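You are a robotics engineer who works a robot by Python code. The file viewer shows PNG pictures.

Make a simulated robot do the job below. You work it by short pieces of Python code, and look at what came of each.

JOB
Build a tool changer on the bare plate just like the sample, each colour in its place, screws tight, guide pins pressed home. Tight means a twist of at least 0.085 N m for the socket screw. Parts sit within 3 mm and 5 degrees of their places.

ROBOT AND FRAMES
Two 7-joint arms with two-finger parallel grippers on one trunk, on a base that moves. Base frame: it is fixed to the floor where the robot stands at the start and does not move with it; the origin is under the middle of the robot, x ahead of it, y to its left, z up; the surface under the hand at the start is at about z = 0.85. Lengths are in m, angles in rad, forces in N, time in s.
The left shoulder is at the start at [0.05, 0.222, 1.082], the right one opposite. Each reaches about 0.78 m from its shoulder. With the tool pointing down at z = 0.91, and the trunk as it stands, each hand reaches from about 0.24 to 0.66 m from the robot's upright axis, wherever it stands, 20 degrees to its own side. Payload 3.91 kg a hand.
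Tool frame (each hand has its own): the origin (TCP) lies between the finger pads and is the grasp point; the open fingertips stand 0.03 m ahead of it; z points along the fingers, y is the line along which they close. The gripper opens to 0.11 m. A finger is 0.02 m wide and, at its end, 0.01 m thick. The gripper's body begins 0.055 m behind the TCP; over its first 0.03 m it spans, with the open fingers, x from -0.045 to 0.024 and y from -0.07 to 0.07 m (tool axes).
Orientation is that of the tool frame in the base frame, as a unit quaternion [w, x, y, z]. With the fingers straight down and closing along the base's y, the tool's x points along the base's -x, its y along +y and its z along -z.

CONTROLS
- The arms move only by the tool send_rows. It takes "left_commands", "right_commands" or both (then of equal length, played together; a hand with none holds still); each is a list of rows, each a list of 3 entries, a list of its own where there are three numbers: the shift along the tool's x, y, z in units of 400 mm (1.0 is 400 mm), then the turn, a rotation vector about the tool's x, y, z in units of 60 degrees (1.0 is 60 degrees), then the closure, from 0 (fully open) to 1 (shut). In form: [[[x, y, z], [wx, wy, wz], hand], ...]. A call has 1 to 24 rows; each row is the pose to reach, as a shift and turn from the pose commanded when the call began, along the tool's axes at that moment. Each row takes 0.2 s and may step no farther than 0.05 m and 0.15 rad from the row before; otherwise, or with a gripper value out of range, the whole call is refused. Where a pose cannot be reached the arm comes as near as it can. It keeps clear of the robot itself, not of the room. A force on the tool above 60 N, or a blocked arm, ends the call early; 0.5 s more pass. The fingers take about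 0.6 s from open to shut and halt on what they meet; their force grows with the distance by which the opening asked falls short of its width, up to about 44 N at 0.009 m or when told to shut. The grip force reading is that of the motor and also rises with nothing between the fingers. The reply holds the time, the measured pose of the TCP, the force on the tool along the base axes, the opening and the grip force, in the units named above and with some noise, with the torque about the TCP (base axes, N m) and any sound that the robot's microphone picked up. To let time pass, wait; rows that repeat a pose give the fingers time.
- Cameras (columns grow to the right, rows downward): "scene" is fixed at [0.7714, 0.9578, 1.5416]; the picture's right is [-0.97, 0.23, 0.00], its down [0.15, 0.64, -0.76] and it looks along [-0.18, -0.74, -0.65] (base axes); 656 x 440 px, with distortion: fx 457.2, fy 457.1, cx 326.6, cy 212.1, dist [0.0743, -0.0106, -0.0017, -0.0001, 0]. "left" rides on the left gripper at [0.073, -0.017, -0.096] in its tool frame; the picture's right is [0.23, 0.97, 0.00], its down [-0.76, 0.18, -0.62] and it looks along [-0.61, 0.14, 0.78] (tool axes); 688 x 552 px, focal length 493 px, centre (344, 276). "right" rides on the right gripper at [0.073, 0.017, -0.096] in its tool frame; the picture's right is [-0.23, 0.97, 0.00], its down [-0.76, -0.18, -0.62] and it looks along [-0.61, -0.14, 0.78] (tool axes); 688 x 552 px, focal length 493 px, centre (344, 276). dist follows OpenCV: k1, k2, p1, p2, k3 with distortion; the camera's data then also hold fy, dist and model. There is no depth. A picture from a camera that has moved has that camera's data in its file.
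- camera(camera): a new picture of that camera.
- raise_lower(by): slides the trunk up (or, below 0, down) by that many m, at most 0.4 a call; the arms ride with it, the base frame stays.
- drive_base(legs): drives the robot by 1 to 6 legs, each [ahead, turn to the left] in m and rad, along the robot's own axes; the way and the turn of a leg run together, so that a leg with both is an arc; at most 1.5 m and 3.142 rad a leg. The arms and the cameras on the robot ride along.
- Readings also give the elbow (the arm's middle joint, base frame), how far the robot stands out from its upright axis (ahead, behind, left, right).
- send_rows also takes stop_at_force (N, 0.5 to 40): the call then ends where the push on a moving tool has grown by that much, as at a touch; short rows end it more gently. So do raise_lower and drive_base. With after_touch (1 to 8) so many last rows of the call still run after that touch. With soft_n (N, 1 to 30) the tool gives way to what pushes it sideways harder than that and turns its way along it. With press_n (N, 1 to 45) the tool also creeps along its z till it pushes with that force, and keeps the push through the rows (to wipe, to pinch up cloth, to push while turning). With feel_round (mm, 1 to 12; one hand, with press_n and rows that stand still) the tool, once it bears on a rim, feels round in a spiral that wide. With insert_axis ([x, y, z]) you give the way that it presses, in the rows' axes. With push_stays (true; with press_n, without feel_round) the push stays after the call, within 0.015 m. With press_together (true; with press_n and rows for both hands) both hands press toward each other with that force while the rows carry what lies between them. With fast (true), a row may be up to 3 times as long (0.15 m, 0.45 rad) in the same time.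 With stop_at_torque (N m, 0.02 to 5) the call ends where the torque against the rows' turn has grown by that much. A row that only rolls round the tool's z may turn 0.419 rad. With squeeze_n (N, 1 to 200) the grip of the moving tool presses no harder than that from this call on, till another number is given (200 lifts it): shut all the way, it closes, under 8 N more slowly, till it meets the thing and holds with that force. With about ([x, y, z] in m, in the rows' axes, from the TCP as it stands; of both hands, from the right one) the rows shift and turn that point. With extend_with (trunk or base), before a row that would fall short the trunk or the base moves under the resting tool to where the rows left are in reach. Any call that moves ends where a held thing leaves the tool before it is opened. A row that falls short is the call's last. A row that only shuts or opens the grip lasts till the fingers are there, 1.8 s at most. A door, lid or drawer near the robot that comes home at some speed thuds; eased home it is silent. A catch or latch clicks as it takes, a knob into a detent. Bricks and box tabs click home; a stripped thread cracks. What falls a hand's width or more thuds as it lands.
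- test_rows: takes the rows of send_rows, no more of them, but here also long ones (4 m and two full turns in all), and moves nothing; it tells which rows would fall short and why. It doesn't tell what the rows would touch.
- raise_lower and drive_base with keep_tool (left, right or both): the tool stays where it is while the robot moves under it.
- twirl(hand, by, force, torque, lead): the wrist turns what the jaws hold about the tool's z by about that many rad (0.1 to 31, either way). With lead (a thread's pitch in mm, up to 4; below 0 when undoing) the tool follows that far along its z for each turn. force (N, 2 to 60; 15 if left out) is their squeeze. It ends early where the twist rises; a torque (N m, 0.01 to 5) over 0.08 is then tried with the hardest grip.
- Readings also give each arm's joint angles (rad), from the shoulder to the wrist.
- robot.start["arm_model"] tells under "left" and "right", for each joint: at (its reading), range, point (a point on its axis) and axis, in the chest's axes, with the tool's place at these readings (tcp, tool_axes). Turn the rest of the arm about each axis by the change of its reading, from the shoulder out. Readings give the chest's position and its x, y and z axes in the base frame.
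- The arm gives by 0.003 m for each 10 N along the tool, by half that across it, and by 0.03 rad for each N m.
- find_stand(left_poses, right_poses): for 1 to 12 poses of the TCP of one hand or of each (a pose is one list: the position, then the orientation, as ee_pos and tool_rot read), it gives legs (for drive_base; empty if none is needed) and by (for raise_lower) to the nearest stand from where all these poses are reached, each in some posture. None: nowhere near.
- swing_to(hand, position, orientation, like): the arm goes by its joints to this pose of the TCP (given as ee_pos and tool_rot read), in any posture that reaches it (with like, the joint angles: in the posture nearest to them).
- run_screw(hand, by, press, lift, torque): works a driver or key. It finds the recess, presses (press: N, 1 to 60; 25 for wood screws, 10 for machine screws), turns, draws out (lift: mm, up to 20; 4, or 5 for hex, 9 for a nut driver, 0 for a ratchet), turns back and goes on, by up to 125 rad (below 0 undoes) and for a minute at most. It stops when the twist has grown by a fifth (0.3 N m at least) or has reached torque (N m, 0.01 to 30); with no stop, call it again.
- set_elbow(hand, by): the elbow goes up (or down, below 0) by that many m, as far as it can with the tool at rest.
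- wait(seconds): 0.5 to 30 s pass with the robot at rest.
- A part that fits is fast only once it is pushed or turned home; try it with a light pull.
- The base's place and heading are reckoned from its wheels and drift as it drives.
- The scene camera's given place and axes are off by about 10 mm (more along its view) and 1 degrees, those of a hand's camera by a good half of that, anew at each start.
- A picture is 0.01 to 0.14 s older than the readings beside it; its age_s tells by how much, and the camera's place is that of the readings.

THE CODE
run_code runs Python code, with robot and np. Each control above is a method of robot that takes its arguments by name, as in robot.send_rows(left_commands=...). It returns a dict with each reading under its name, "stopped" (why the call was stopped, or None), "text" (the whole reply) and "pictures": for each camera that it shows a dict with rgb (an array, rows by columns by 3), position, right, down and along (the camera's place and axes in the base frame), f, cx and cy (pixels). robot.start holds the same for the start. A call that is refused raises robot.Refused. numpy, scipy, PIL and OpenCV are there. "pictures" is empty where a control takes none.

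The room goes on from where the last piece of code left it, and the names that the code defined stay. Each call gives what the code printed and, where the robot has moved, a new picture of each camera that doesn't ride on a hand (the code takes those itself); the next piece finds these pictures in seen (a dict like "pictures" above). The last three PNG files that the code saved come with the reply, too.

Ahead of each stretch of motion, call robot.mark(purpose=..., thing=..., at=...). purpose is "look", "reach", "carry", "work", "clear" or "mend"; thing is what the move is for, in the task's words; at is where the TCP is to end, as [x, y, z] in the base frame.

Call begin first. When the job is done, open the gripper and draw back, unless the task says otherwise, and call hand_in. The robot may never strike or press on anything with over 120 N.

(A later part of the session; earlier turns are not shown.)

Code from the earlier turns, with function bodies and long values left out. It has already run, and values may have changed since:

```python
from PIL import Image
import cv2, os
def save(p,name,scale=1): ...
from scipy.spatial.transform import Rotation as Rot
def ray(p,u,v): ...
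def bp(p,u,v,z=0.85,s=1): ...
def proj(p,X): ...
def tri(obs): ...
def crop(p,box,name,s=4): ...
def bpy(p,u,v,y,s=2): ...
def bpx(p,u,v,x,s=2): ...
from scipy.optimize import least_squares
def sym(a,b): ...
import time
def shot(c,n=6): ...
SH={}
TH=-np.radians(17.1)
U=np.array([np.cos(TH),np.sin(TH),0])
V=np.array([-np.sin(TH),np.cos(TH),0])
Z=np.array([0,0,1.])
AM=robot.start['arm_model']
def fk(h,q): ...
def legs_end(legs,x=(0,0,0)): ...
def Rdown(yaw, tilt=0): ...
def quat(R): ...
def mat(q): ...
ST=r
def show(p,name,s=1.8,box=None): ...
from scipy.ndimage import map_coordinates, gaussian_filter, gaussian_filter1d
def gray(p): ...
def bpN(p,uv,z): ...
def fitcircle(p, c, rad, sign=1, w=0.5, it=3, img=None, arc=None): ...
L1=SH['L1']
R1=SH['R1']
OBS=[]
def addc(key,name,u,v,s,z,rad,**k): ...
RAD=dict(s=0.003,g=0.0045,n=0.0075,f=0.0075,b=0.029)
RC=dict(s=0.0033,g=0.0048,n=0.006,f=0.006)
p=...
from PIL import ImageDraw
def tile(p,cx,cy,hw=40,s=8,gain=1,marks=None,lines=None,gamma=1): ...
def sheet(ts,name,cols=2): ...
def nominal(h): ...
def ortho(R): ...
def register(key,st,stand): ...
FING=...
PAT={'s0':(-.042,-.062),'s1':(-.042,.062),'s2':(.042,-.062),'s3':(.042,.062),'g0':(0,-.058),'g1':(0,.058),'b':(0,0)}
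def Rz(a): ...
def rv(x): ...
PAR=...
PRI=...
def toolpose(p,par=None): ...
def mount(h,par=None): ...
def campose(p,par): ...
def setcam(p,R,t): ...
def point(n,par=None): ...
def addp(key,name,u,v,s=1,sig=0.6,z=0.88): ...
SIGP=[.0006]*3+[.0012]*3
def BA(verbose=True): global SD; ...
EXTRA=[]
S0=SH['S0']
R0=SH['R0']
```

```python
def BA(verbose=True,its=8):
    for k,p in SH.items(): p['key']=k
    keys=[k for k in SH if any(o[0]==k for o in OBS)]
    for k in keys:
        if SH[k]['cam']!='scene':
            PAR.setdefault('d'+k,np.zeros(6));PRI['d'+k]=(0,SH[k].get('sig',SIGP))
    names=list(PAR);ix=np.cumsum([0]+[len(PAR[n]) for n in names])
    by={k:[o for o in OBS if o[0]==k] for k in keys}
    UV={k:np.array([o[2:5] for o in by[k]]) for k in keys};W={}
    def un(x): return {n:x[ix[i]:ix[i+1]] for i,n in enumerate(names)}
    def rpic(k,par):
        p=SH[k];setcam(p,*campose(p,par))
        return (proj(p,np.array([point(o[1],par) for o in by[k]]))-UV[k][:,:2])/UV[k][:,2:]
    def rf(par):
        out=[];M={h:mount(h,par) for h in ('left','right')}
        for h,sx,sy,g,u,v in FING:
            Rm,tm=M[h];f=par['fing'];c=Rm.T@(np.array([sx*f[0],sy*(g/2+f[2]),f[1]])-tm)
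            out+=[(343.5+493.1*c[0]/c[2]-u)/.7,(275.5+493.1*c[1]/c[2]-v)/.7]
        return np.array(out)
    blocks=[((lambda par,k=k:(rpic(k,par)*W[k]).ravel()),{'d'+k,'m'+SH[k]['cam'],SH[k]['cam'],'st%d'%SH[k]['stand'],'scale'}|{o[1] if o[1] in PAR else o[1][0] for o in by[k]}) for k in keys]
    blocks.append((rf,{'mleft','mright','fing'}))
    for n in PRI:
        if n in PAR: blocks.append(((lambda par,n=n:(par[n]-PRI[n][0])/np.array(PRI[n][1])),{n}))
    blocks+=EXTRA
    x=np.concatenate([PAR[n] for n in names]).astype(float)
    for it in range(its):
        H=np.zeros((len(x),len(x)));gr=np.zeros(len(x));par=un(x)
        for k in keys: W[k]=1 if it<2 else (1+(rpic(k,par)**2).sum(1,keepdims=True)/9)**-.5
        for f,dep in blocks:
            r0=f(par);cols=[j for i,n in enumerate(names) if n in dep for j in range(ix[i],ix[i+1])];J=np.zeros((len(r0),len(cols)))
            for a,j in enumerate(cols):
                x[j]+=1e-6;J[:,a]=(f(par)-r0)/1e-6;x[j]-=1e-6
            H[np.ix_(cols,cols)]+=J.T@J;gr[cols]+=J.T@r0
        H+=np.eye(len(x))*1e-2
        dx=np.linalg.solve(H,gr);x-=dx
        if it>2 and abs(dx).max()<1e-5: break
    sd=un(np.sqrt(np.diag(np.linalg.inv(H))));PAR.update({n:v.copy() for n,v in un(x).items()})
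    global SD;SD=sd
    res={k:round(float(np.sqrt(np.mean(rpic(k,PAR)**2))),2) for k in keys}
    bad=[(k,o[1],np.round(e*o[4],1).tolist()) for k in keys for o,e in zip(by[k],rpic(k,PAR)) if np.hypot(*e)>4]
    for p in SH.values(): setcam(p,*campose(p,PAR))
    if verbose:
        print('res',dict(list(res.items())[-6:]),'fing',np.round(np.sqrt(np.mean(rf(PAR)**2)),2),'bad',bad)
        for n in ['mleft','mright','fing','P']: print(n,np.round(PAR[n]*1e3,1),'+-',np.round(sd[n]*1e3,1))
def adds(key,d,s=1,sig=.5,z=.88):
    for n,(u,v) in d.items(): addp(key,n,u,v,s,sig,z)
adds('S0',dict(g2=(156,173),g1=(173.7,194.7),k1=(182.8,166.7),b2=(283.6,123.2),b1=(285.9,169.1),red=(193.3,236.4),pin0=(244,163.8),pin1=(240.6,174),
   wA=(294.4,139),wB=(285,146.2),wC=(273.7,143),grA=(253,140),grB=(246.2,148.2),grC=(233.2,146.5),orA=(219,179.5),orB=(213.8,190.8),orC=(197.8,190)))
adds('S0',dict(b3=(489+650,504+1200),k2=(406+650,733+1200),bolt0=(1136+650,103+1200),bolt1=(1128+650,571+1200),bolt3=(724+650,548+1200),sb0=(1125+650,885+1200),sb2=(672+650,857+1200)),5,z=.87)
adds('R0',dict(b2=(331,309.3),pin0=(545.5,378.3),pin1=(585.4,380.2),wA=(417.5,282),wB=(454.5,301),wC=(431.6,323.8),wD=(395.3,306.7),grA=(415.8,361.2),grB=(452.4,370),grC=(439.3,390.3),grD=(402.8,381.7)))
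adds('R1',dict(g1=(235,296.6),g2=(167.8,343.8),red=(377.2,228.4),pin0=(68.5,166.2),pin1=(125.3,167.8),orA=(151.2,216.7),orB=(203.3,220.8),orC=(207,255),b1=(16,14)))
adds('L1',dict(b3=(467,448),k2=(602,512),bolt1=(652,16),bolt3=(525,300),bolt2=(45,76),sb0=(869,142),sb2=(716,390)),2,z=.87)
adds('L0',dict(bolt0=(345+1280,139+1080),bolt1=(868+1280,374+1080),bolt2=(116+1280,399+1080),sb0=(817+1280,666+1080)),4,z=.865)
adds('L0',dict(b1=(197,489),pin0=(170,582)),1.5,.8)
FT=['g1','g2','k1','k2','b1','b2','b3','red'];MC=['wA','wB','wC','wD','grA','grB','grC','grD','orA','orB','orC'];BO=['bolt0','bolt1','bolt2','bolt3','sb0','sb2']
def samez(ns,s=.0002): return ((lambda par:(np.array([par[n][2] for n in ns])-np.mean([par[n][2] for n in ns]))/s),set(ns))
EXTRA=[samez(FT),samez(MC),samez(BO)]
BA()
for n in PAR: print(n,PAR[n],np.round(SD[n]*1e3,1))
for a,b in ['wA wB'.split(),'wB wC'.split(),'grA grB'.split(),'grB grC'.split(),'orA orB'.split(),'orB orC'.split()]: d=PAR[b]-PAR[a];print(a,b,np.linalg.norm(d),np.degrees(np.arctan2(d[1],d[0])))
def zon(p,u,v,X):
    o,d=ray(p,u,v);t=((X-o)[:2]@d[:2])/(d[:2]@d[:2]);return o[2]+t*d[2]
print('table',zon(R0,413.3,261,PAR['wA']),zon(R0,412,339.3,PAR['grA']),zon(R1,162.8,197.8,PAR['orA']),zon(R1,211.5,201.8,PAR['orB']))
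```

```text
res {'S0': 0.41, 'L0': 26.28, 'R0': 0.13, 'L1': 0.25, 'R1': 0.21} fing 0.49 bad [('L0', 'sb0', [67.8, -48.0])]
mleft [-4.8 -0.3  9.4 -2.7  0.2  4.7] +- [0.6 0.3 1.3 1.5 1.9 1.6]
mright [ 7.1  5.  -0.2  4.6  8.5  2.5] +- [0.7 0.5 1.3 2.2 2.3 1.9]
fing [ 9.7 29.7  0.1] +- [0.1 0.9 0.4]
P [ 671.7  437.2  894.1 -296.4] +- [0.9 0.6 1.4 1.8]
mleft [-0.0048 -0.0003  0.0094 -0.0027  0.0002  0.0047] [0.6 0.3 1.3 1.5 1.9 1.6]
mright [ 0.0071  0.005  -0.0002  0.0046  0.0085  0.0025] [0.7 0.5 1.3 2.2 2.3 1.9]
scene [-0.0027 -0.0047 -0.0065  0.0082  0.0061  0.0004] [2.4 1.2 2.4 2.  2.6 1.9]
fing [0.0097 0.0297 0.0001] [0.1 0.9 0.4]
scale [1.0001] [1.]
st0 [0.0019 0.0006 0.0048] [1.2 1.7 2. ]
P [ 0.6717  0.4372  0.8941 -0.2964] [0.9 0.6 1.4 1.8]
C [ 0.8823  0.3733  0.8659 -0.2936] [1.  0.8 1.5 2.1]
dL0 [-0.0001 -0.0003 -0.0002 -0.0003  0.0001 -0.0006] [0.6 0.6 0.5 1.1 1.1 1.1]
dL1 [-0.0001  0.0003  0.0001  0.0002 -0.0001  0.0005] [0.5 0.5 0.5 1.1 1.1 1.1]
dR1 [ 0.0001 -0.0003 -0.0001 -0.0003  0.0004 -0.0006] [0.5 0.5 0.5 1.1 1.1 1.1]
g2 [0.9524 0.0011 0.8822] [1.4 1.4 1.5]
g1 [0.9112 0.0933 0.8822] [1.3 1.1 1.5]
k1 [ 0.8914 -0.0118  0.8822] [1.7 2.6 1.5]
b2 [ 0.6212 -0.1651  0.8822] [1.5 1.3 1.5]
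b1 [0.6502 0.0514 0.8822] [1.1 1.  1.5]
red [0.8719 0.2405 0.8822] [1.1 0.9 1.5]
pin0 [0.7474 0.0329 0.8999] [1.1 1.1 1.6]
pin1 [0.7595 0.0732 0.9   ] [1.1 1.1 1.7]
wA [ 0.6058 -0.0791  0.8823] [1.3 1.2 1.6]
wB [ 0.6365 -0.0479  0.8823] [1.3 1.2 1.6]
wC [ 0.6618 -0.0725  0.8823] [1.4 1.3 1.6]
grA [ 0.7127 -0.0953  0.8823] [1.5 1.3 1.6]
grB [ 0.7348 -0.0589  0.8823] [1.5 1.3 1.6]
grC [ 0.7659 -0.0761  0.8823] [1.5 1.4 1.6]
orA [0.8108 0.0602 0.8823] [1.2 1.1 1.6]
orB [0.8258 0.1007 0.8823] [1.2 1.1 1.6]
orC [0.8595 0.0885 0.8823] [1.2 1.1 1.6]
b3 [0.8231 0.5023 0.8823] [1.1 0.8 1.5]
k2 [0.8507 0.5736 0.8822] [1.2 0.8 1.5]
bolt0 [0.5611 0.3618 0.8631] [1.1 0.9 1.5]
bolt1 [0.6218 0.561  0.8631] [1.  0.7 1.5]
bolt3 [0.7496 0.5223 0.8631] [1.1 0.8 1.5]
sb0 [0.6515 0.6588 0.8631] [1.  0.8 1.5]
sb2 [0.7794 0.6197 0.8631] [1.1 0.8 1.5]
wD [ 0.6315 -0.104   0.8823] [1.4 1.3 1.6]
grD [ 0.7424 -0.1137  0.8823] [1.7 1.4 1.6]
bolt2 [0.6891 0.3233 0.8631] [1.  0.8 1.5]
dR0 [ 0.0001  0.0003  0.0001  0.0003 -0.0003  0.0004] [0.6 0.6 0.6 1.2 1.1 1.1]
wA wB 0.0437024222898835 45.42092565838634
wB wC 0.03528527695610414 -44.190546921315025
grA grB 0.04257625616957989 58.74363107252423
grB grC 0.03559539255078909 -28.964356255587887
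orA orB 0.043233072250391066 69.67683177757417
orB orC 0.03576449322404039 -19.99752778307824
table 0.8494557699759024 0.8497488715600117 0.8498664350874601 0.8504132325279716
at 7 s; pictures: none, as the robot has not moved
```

```python
OBS[:]=[(o[0],'sb2')+o[2:] if o[:2]==('L0','sb0') else o for o in OBS]
PRI['g1']=(np.r_[PAR['g1'][:2],0.882],[.1,.1,.0007])
BA()
TH=PAR['P'][3];U=Rz(TH)[:,0];V=Rz(TH)[:,1]
SC=PAR['P'][:3]+(PAR['sb0']+PAR['sb2']-PAR['bolt0']-PAR['bolt2'])/2;print('sample centre',SC)
def sp(u,v): return (u+.5)/4.5-.5+330,(v+.5)/4.5-.5+60
for n,(u,v),xy in [('n0 green',(684,510),PAT['n0']),('n1 red',(784,563),PAT['n1']),('n2 blue',(881,613),PAT['n2']),('n3 black',(974,662),PAT['n3']),('f0 green',(436,832),PAT['f0']),('f1 black',(531,873),PAT['f1']),('f2 blue',(621,916),PAT['f2']),('f3 blue',(710,957),PAT['f3']),
   ('cover',(542,331),(-.055,-.075)),('cover',(1143,654),(-.055,.075)),('cover',(243,768),(.055,-.075)),('pin',(474,682),PAT['g0']),('screw',(566,431),PAT['s0']),('screw',(1060,691),PAT['s1']),('screw',(327,761),PAT['s2']),('ring',(692,738),(0,0))]:
    X=SC+xy[0]*U+xy[1]*V;z=zon(L1,*sp(u,v),X);Y=bp(L1,*sp(u,v),z)-SC;print(n,round(z,4),round(Y@U,4),round(Y@V,4))
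for n,(u,v) in dict(g1=(741,196),g2=(922,303),g3=(808,456),g4=(622,357),y1=(1020,362),y2=(1189,460),y3=(1063,602),y4=(895,513),w1=(283,382),w2=(431,461),w3=(315,630),w4=(169,559)).items():
    Y=bp(L1,*sp(u,v),0.894)-SC;print(n,round(Y@U,4),round(Y@V,4))
print(fitcircle(L1,bp(L1,*sp(692,738),0.912),0.0235,w=.12,arc=(TH-1.5,TH+1.5)))
def circ(c,r,n=40): a=np.linspace(0,2*np.pi,n);return np.array(c)+r*np.stack([np.cos(a),np.sin(a),0*a],1)
def PP(u,v,dz=0): return PAR['P'][:3]+u*U+v*V+dz*Z
ls=[proj(L1,circ(point('P'+n)-.012*Z,.00775)) for n in ['f2','f3']]+[proj(L1,circ(point('Pb')-.012*Z,.0304))]
def fitlines(p,top,ax=Z):
    return [proj(p,circ(top-ax*d,r)) for d,r in ((.002,.00575),(.02,.00725),(.032,.00725))]
sheet([tile(L1,170,105,40,8,lines=ls),tile(L1,255,95,40,8),tile(R1,377,217,20,16,lines=fitlines(R1,PAR['red'])),tile(L1,483,220,40,8,2.5)],'a.png')
```

```text
res {'S0': 0.41, 'L0': 0.26, 'R0': 0.13, 'L1': 0.26, 'R1': 0.22} fing 0.49 bad []
mleft [-4.9 -0.3  9.5 -2.7  0.1  4.7] +- [0.5 0.3 0.9 1.5 1.8 1.6]
mright [ 7.1  5.  -0.   4.6  8.4  2.5] +- [0.6 0.5 1.  2.2 2.2 1.9]
fing [ 9.7 29.8  0.1] +- [0.1 0.8 0.4]
P [ 671.8  437.3  894.  -296.4] +- [0.9 0.6 0.8 1.8]
sample centre [0.7621 0.7339 0.8939]
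n0 green 0.9142 -0.0417 -0.0362
n1 red 0.9142 -0.0417 -0.0122
n2 blue 0.9138 -0.0418 0.0119
n3 black 0.9135 -0.0417 0.0359
f0 green 0.9139 0.0421 -0.0361
f1 black 0.9133 0.0419 -0.0119
f2 blue 0.9137 0.0422 0.0119
f3 blue 0.9139 0.0422 0.0359
cover 0.9009 -0.0547 -0.0752
cover 0.8997 -0.0551 0.075
cover 0.8998 0.0547 -0.0746
pin 0.9319 0.0003 -0.0583
screw 0.9063 -0.0421 -0.0619
screw 0.9052 -0.0421 0.062
screw 0.9053 0.0421 -0.0621
ring 0.9094 0.0003 -0.0002
g1 -0.0906 -0.0554
g2 -0.0904 -0.0127
g3 -0.0562 -0.0115
g4 -0.0557 -0.056
y1 -0.0902 0.0117
y2 -0.0903 0.0553
y3 -0.0551 0.0559
y4 -0.0546 0.0119
w1 -0.0215 -0.1105
w2 -0.021 -0.0763
w3 0.0216 -0.0765
w4 0.0214 -0.1112
(array([0.7579, 0.7324, 0.912 ]), np.float64(0.02716640281998807), 0.5035050450383494)
at 7 s; pictures: a.png
```

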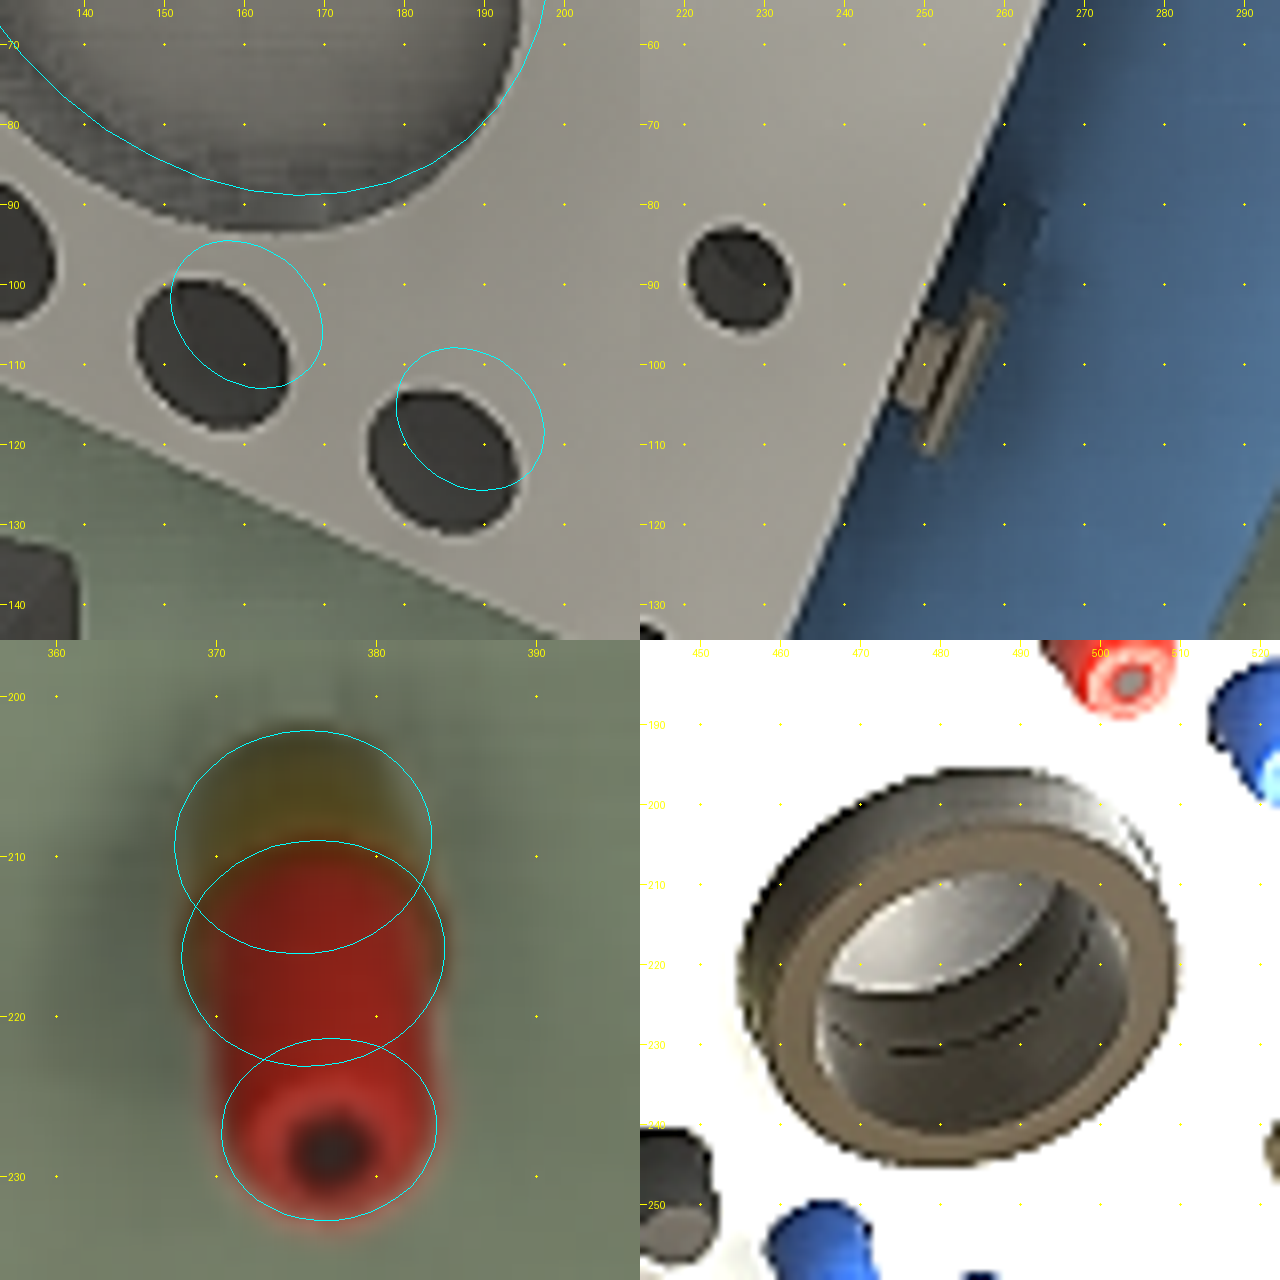

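```python
from scipy.spatial.transform import Slerp
CUR={'left':toolpose(SH['L1']),'right':toolpose(SH['R1'])};GRIP={'left':0.,'right':0.};STAND=1
def cl(gap): return float(np.clip(1-gap/0.11,0,1))
def path(h,wps,v=0.04,w=0.12,blend=0.03,grip=None,gspan=(0.1,0.8),start=None,g0=None,acc=0.016,vend=0.006):
    # wps: list of (position, rotation or None); rounded corners, eased speed; gives absolute (t,R,closure) rows
    R0,t0=start or CUR[h];g0=GRIP[h] if g0 is None else g0
    Ps=[np.array(t0)];Rs=[R0]
    for t,R in wps: Ps.append(np.array(t,float));Rs.append(Rs[-1] if R is None else R)
    n=len(Ps)-1;sl=Slerp(np.arange(n+1),Rot.from_matrix(Rs));Ls=[max(np.linalg.norm(Ps[i+1]-Ps[i]),1e-6) for i in range(n)]
    Q=[np.r_[p,i] for i,p in enumerate(Ps)];D=[Q[0]]
    for i in range(1,n+1):
        if i<n:
            a=Q[i]+(Q[i-1]-Q[i])*min(.5,blend/Ls[i-1]);b=Q[i]+(Q[i+1]-Q[i])*min(.5,blend/Ls[i])
            D+=list(np.linspace(D[-1],a,60))[1:]+[(1-s)**2*a+2*s*(1-s)*Q[i]+s*s*b for s in np.linspace(0,1,30)[1:]]
        else: D+=list(np.linspace(D[-1],Q[i],60))[1:]
    D=np.array(D);RR=sl(np.clip(D[:,3],0,n))
    ds=np.maximum(np.linalg.norm(np.diff(D[:,:3],axis=0),axis=1),(RR[:-1].inv()*RR[1:]).magnitude()*v/w)+1e-9
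    s=np.cumsum(ds)-ds/2;T=ds.sum();ve=min(v,vend)
    sp_=np.minimum(v,np.sqrt(ve**2+2*acc*np.minimum(s,T-s)))
    tt=np.r_[0,np.cumsum(ds/sp_)];N=max(1,int(np.ceil(tt[-1])));out=[]
    for k in range(1,N+1):
        x=np.array([np.interp(tt[-1]*k/N,tt,D[:,j]) for j in range(4)])
        g=g0 if grip is None else g0+(grip-g0)*np.clip((k/N-gspan[0])/(gspan[1]-gspan[0]),0,1)
        out.append((x[:3],sl(np.clip(x[3],0,n)).as_matrix(),float(g)))
    return out
def rel(h,rows):
    R0,t0=CUR[h]
    return [[(R0.T@(t-t0)/0.4).tolist(),(Rot.from_matrix(R0.T@R).as_rotvec()/(np.pi/3)).tolist(),float(g)] for t,R,g in rows]
def brief(r,hs):
    print('t',r.get('time'),'stopped:',r['stopped'],[l for l in r['text'].split('\n') if not l.startswith(('left_','right_','time','trunk travel','robot x','stands out','chest'))])
    for h in hs: print(' ',h,'pos',r[h+'_ee_pos'],'F',r[h+'_ft_force'],'T',r[h+'_wrist_torque'],'gap',r[h+'_finger_gap'],'gf',r[h+'_gripper_force'],'q',r[h+'_joint angles'],'elb',r[h+'_elbow'],'chest z',r['chest position'][2])
def send(test=True,**k):
    global ST
    rows={h:k.pop(h) for h in ('left','right') if h in k};N=max(len(x) for x in rows.values())
    rows={h:x+[x[-1]]*(N-len(x)) for h,x in rows.items()}
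    assert N<=24,N
    cmd={h+'_commands':rel(h,x) for h,x in rows.items()}
    if test:
        t=robot.test_rows(**cmd)['text']
        if 'every row is in reach' not in t: raise RuntimeError(t)
    r=robot.send_rows(**cmd,**k);ST=r;brief(r,rows)
    for h,x in rows.items():
        m=(mat(r[h+'_tool_rot']),np.array(r[h+'_ee_pos']))
        if r['stopped'] or 'press_n' in k or 'soft_n' in k or np.linalg.norm(m[1]-x[-1][0])>0.004: CUR[h]=m
        else: CUR[h]=(x[-1][1],x[-1][0])
        GRIP[h]=x[-1][2]
    return r
NPIC=[1]
def look(h):
    NPIC[0]+=1;k=h[0].upper()+str(NPIC[0]);p=shot(h);SH[k]=p;p['key']=k;p['cx']=343.5;p['cy']=275.5
    register(k,ST,STAND);p['aim']=CUR[h];setcam(p,*campose(p,PAR));print('picture',k);return p
def tpts(p,pts):
    R,t=toolpose(p);return proj(p,np.array(pts)@R.T+t)
def fingmarks(p):
    f=PAR['fing'];return tpts(p,[[sx*f[0],sy*(p['gap']/2+f[2]),f[1]] for sy in(-1,1) for sx in (1,-1)])
RL=Rdown(TH)
T=np.r_[PAR['b3'][:2],0.93]
rows=path('left',[(T+[-.02,.005,.06],RL),(T,RL)],grip=cl(0.032));print(len(rows))
robot.mark(purpose="reach",thing="blue fitting",at=[T[0],T[1],0.897])
send(left=rows)
p=look('left')
show(p,'a.png',1.6);sheet([tile(p,345,170,120,5,marks=np.r_[fingmarks(p),proj(p,PAR['b3'])],lines=fitlines(p,PAR['b3']))],'b.png',1)
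print(p['aim'][1],p['tool'][1],p['ee'][1])
```

```text
11
Traceback (most recent call last):
  File "code12", line 61, in <module>
    send(left=rows)
    ~~~~^^^^^^^^^^^
  File "code12", line 41, in send
    if 'every row is in reach' not in t: raise RuntimeError(t)
                                         ^^^^^^^^^^^^^^^^^^^^^
RuntimeError: left hand would fall short: row 11 (row 11: joint 1, 2 at its end (1 is at the shoulder); short by 0.007 m and 0.0 rad; another posture of the arm reaches the last pose; with extend_with the robot looks for a place from which the rows are in reach)
at 7 s; pictures: scene
```

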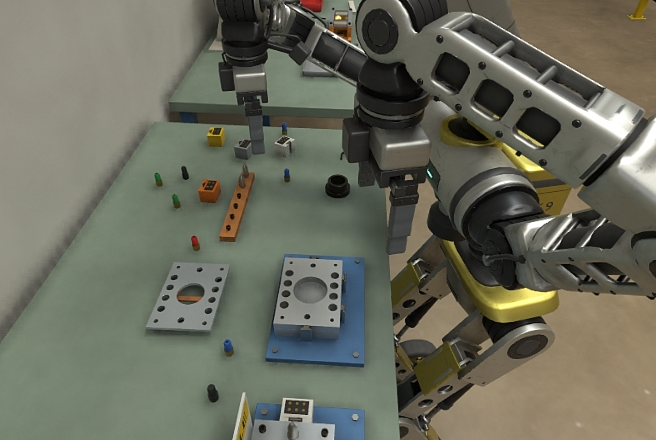

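```python
def chest():
    A=np.array(ST['chest axes']).T;return ortho(A),np.array(ST['chest position'])
def fkw(h,q):
    Rc,tc=chest();t,R,pts=fk(h,q);return Rc@t+tc,Rc@ortho(R),[Rc@x+tc for x in pts]
def ik(h,t,R,q0,ez=None):
    lo,hi=np.array(AM[h]['range']).T
    def f(q):
        a,B,pts=fkw(h,q)
        return np.r_[(a-t)*10,Rot.from_matrix(R.T@B).as_rotvec()*3,0.003*(q-q0),0 if ez is None else 0.3*(pts[3][2]-ez)]
    s=least_squares(f,np.clip(q0,lo+1e-3,hi-1e-3),bounds=(lo,hi));return s.x,np.linalg.norm(s.fun[:3])/10
q0=np.array(ST['left_joint angles'])
Tsw=T+[-.01,0,.06]
for ez in [1.05,1.12,1.2]:
    q,e=ik('left',Tsw,RL,np.array(ST['right_joint angles']),ez);print(ez,q,e,fkw('left',q)[2][3])
    for s in np.linspace(0,1,6):
        a,B,pts=fkw('left',q0+(q-q0)*s);print('   ',a,B[:,2],pts[3])
```

```text
1.05 [ 1.4527  0.5486 -1.0733  1.6039 -1.6666  2.0071 -2.3943] 8.072729667953957e-06 [0.6643 0.7185 1.0599]
    [0.6108 0.574  1.2096] [ 0.0013 -0.0008 -1.    ] [0.4371 0.7837 1.3028]
    [0.635  0.7046 1.1908] [ 0.1359 -0.2093 -0.9684] [0.3949 0.8542 1.2155]
    [0.6681 0.7665 1.109 ] [ 0.1373 -0.3911 -0.9101] [0.4134 0.8841 1.1109]
    [0.7283 0.7292 1.0249] [ 0.0203 -0.4719 -0.8814] [0.4881 0.8678 1.0339]
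    [0.7852 0.6219 0.9857] [-0.0948 -0.3453 -0.9337] [0.5864 0.8089 1.016 ]
    [0.8132 0.5023 0.99  ] [ 0. -0. -1.] [0.6643 0.7185 1.0599]
1.12 [ 1.7136  0.6189 -1.4475  1.604  -1.4454  1.7716 -2.398 ] 2.216760198660931e-07 [0.6535 0.7352 1.12  ]
    [0.6108 0.574  1.2096] [ 0.0013 -0.0008 -1.    ] [0.4371 0.7837 1.3028]
    [0.6356 0.7007 1.1911] [ 0.1443 -0.2574 -0.9555] [0.3879 0.8531 1.2173]
    [0.6735 0.7533 1.111 ] [ 0.1536 -0.4745 -0.8667] [0.4073 0.8839 1.1158]
    [0.7365 0.7025 1.0336] [ 0.0255 -0.5615 -0.8271] [0.487  0.8705 1.0501]
    [0.7866 0.593  0.9966] [-0.1009 -0.4076 -0.9076] [0.5858 0.817  1.0529]
    [0.8132 0.5023 0.99  ] [-0.  0. -1.] [0.6535 0.7352 1.12  ]
1.2 [ 2.0714  0.5804 -1.9511  1.604  -1.1591  1.4758 -2.4791] 4.542607967442747e-07 [0.6331 0.7271 1.1993]
    [0.6108 0.574  1.2096] [ 0.0013 -0.0008 -1.    ] [0.4371 0.7837 1.3028]
    [0.6371 0.698  1.1892] [ 0.156  -0.3442 -0.9259] [0.3803 0.8552 1.2124]
    [0.6844 0.7314 1.1089] [ 0.1598 -0.6151 -0.7721] [0.408  0.8846 1.1089]
    [0.7494 0.6508 1.0418] [-0.0087 -0.6978 -0.7163] [0.5008 0.8666 1.0604]
    [0.7842 0.5372 1.0057] [-0.1456 -0.4904 -0.8593] [0.5964 0.8091 1.0983]
    [0.8132 0.5023 0.99  ] [ 0.  0. -1.] [0.6331 0.7271 1.1993]
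at 7 s; pictures: none, as the robot has not moved
```

```python
print('sign',tri([(L1,783/2,588/2),(S0,(570+650)/5,(762+1200)/5)]))
Tsw=np.array([0.79,0.51,1.07])
q,e=ik('left',Tsw,RL,np.array(ST['right_joint angles']),1.20);print(q,e)
print([np.round(fkw('left',q0+(q-q0)*s)[0],3) for s in np.linspace(0,1,6)])
robot.mark(purpose="reach",thing="blue fitting",at=[T[0],T[1],0.897])
r=robot.swing_to(hand='left',position=Tsw.tolist(),orientation=quat(RL),like=q.tolist());ST=r;brief(r,['left'])
CUR['left']=(mat(r['left_tool_rot']),np.array(r['left_ee_pos']))
send(left=path('left',[(T+[0,0,.04],RL),(T,RL)],grip=cl(0.032)))
p=look('left')
show(p,'a.png',1.6);sheet([tile(p,345,170,120,5,marks=np.r_[fingmarks(p),proj(p,PAR['b3'])],lines=fitlines(p,PAR['b3']))],'b.png',1)
print(p['aim'][1],p['tool'][1],p['ee'][1])
```

```text
sign (array([0.7995, 0.6501, 0.9836]), [1.0, 1.0])
[ 2.0664  0.6314 -1.6712  1.5917 -1.1654  1.7546 -2.425 ] 3.1669732267422605e-07
[array([0.611, 0.574, 1.21 ]), array([0.625, 0.697, 1.2  ]), array([0.662, 0.741, 1.134]), array([0.725, 0.68 , 1.081]), array([0.767, 0.574, 1.065]), array([0.79, 0.51, 1.07])]
Traceback (most recent call last):
  File "code14", line 7, in <module>
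    r=robot.swing_to(hand='left',position=Tsw.tolist(),orientation=quat(RL),like=q.tolist());ST=r;brief(r,['left'])
Refused: it found no way there; nothing moved
at 7 s; pictures: scene
```

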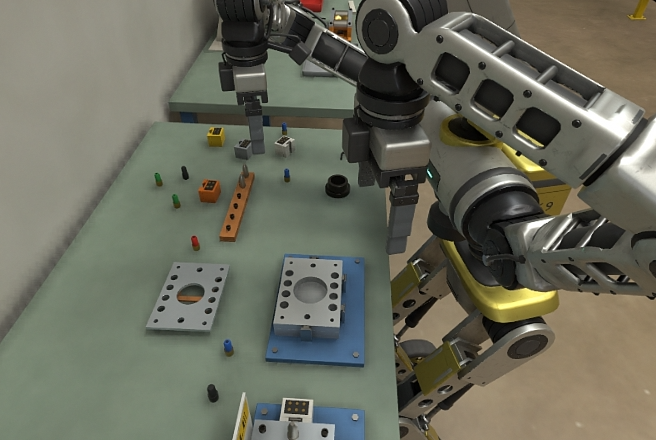

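```python
RL=Rdown(-0.05)
T=np.r_[PAR['k2'][:2],0.93]
robot.mark(purpose="reach",thing="black fitting",at=[T[0],T[1],0.897])
ok=False
for Tsw,ez in [((0.83,0.59,1.08),1.2),((0.80,0.63,1.09),1.2),((0.77,0.68,1.11),1.22)]:
    Tsw=np.array(Tsw);q,e=ik('left',Tsw,RL,np.array(ST['right_joint angles']),ez);print(q,e)
    print([np.round(fkw('left',q0+(q-q0)*s)[0],3) for s in np.linspace(0,1,6)])
    try:
        r=robot.swing_to(hand='left',position=Tsw.tolist(),orientation=quat(RL),like=q.tolist());ST=r;brief(r,['left']);ok=True;break
    except robot.Refused as ex: print(ex)
if ok:
    CUR['left']=(mat(r['left_tool_rot']),np.array(r['left_ee_pos']))
    p=look('left');show(p,'a.png',1.6)
    print(Tsw,p['tool'][1],p['ee'][1])
```

```text
[ 2.1089  0.7194 -1.7705  1.4096 -1.1986  1.7928 -2.4651] 3.6859409589904095e-07
[array([0.611, 0.574, 1.21 ]), array([0.628, 0.706, 1.206]), array([0.664, 0.766, 1.137]), array([0.734, 0.723, 1.074]), array([0.792, 0.634, 1.056]), array([0.83, 0.59, 1.08])]
t 12.3 stopped: None []
  left pos [0.8296, 0.59, 1.0792] F [0.5, -1.4, -0.1] T [-0.01, 0.02, -0.02] gap 0.1099 gf 0.0 q [2.07, 0.724, -1.71, 1.408, -1.23, 1.822, -2.45] elb [0.6151, 0.7624, 1.1909] chest z 1.0815
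picture L2
[0.83 0.59 1.08] [0.8309 0.5888 1.0806] [0.8296 0.59   1.0792]
at 12 s; pictures: scene, a.png
```

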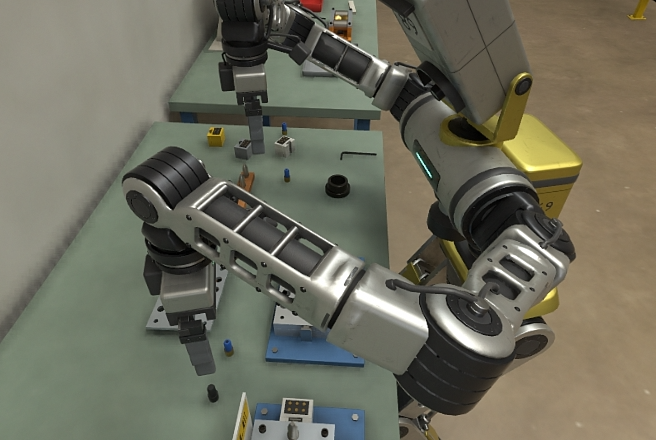

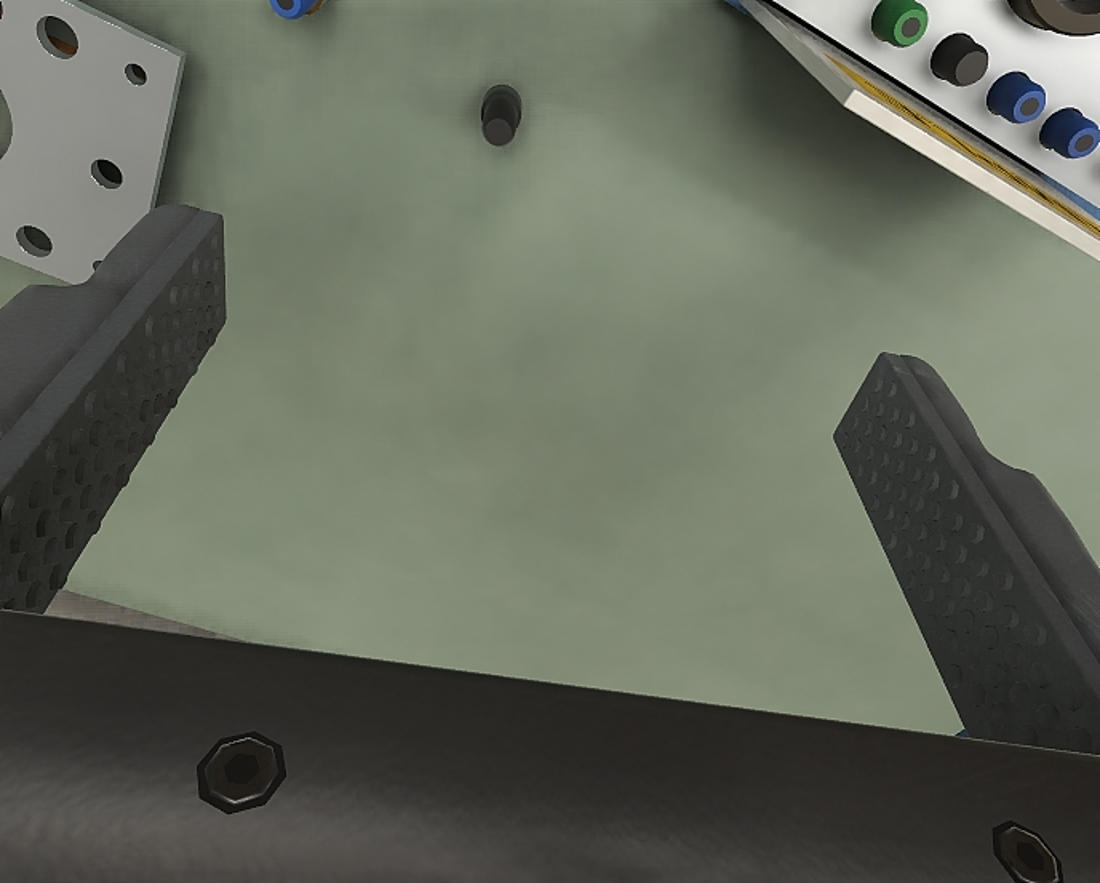

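```python
DIA={'P':dict(s=.0065,g=.0102,n=.0155,f=.0155,b=.0608),'C':dict(s=.0068,g=.011,n=.0131,f=.0131,b=.0485)}
def auto(p,obj,names=None,verbose=True,tol=.003):
    got=[]
    for n in names or PAT:
        X=point(obj+n);d=DIA[obj][n[0]]
        if (X-p['position'])@p['along']<0.03: continue
        uv=proj(p,circ(X,d/2))
        if n!='b' and (uv.min()<2 or uv[:,0].max()>685 or uv[:,1].max()>440): continue
        f=fitcircle(p,X,d/2,w=min(.7,.003/(d/2)) ,it=3 if n!='b' else 1)
        if f is None or f[2]>0.09 or abs(f[1]*2-d)>0.0006 or np.linalg.norm(f[0]-X)>tol: continue
        u,v=proj(p,f[0])[0];addp(p['key'],obj+n,u,v,1,0.3);got.append((n,np.round((f[0]-X)[:2]*1e3,1).tolist(),round(f[1]*2e3,1)))
    if verbose: print('auto',obj,[(a,b,float(c)) for a,b,c in got])
    return got
auto(p,'C')
adds('L2',dict(k2=(498.5,132)),1.6)
BA()
T=np.r_[PAR['k2'][:2],0.93];print(T)
CUR['left']=(RL,(p['tool'][1]+p['ee'][1])/2)
send(left=path('left',[(T+[0,0,.05],RL),(T,RL)],grip=cl(0.032)))
p=look('left')
show(p,'a.png',1.6);sheet([tile(p,345,170,100,6,marks=np.r_[fingmarks(p),proj(p,PAR['k2'])],lines=fitlines(p,PAR['k2']),gain=1.6)],'b.png',1)
print(p['aim'][1],p['tool'][1],p['ee'][1],fingmarks(p))
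```

```text
auto C [('s1', [-0.6, -1.4], 7.2), ('g1', [-0.5, -1.5], 11.3), ('n3', [-0.7, -1.5], 13.4), ('f3', [-0.6, -1.7], 13.4)]
res {'S0': 0.42, 'L0': 0.26, 'R0': 0.13, 'L1': 0.36, 'R1': 0.22, 'L2': 0.27} fing 0.49 bad []
mleft [-4.9 -0.3 10.1 -3.2 -1.   4.3] +- [0.5 0.3 0.9 1.4 1.7 1.4]
mright [6.9 5.  0.5 5.1 8.2 3. ] +- [0.6 0.5 0.9 2.1 2.1 1.7]
fing [ 9.7 30.  -0.1] +- [0.1 0.8 0.4]
P [ 672.1  437.3  894.  -296.9] +- [0.8 0.5 0.8 1.7]
[0.8518 0.5737 0.93  ]
t 13.8 stopped: None ["left joints allow a turn about the tool's z of: [0.524, -5.585]"]
  left pos [0.8511, 0.574, 0.9293] F [-0.4, 0.5, -1.2] T [0.03, 0.01, 0.0] gap 0.032 gf 0.1 q [1.812, 0.726, -1.808, 1.497, -1.384, 1.515, -2.414] elb [0.6316, 0.7611, 1.1369] chest z 1.0812
picture L3
[0.8518 0.5737 0.93  ] [0.8506 0.5754 0.9307] [0.8511 0.574  0.9293] [[296.94   166.4171]
 [285.4467 228.7903]
 [416.2313 190.9572]
 [395.1814 249.3113]]
at 14 s; pictures: scene, a.png, b.png
```

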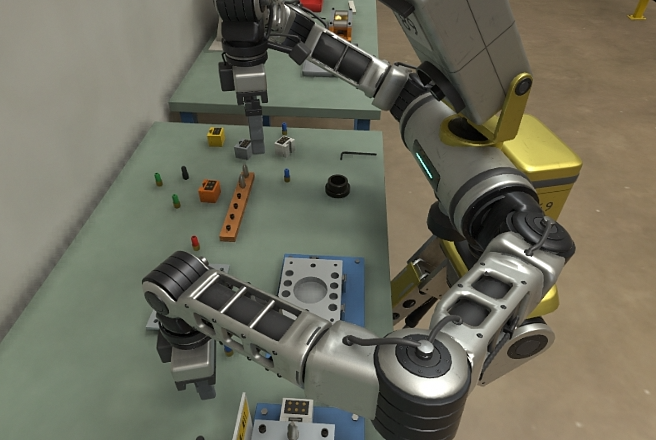

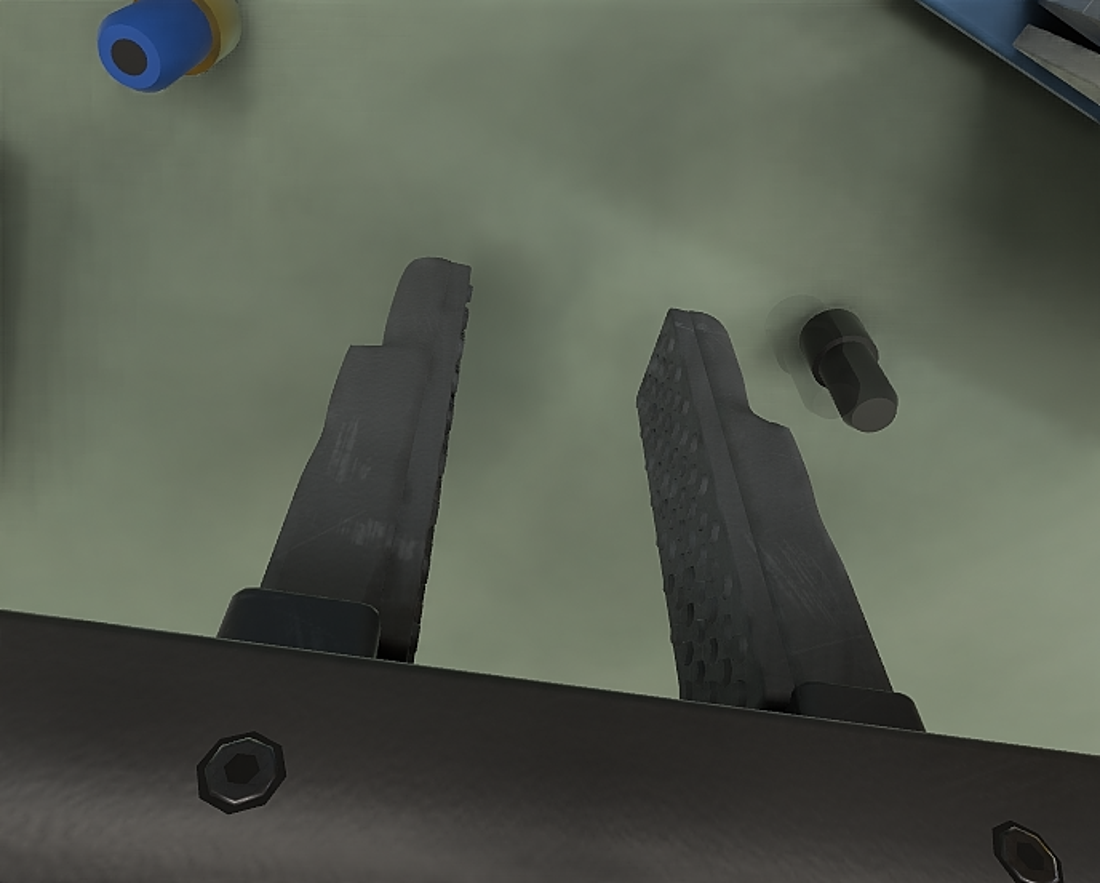

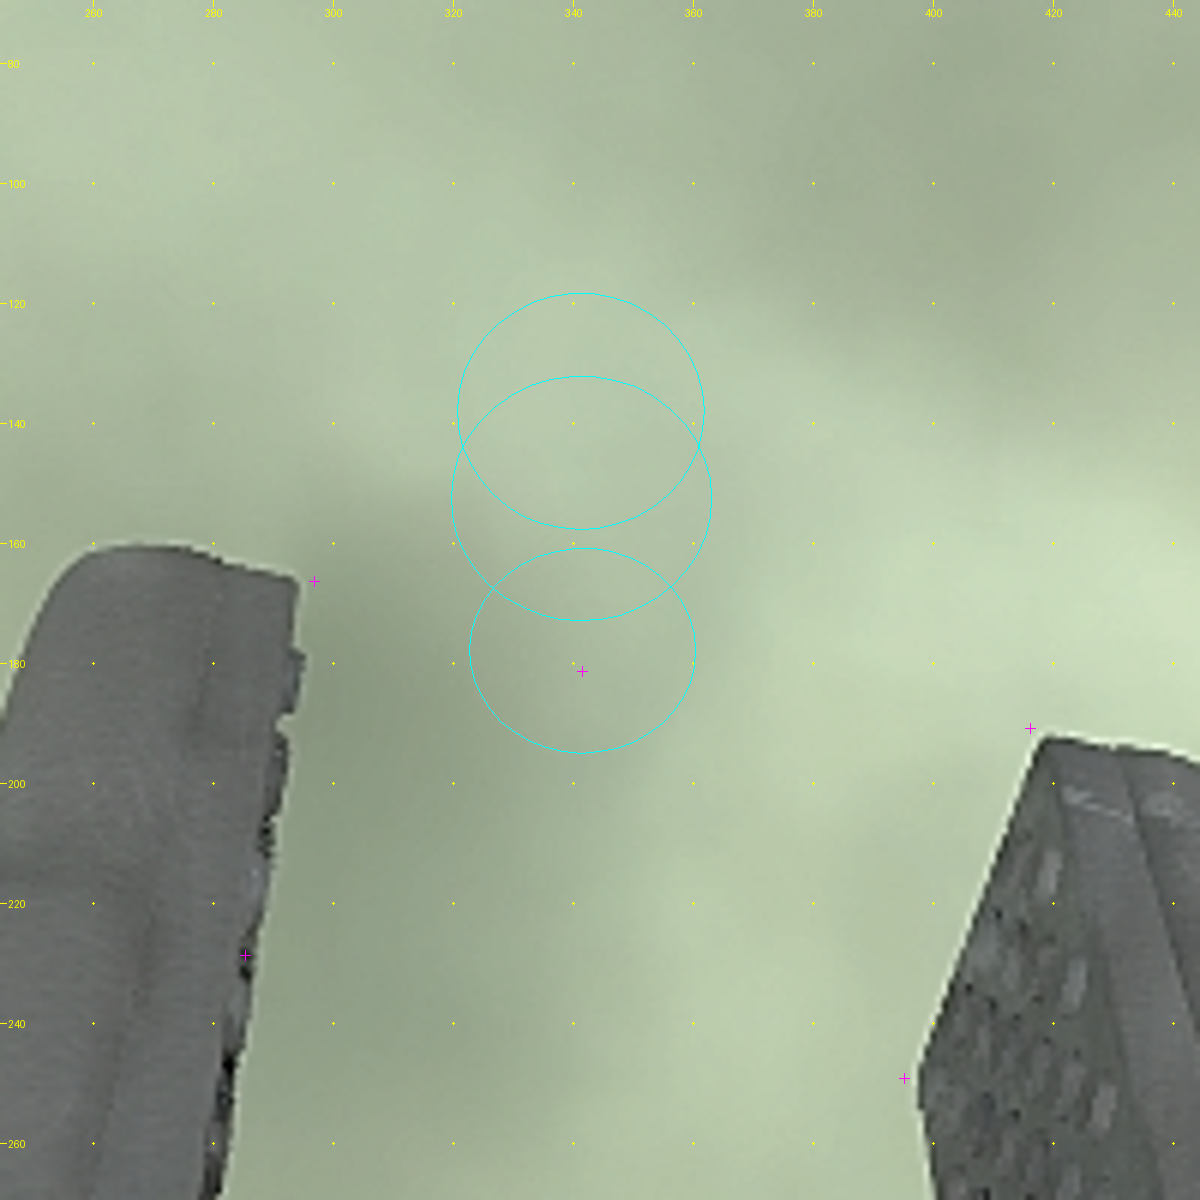

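```python
time.sleep(1.0)
p=look('left');s=shot('scene');SH['S1']=s;register('S1',ST,1);setcam(s,*campose(s,PAR))
show(p,'a.png',1.6);sheet([tile(p,530,230,50,6,2.5),tile(p,95,40,50,6),tile(p,300,190,50,6,1.6),tile(p,415,220,50,6,1.6)],'b.png');show(s,'c.png',2)
print(p['tool'][1],bp(p,875,414,.882,1.6),bp(p,129,57,.882,1.6),PAR['b3'])
```

```text
picture L4
[0.8506 0.5754 0.9307] [0.8687 0.6474 0.882 ] [0.823  0.5024 0.882 ] [0.8236 0.5022 0.8822]
at 14 s; pictures: a.png, b.png, c.png
```

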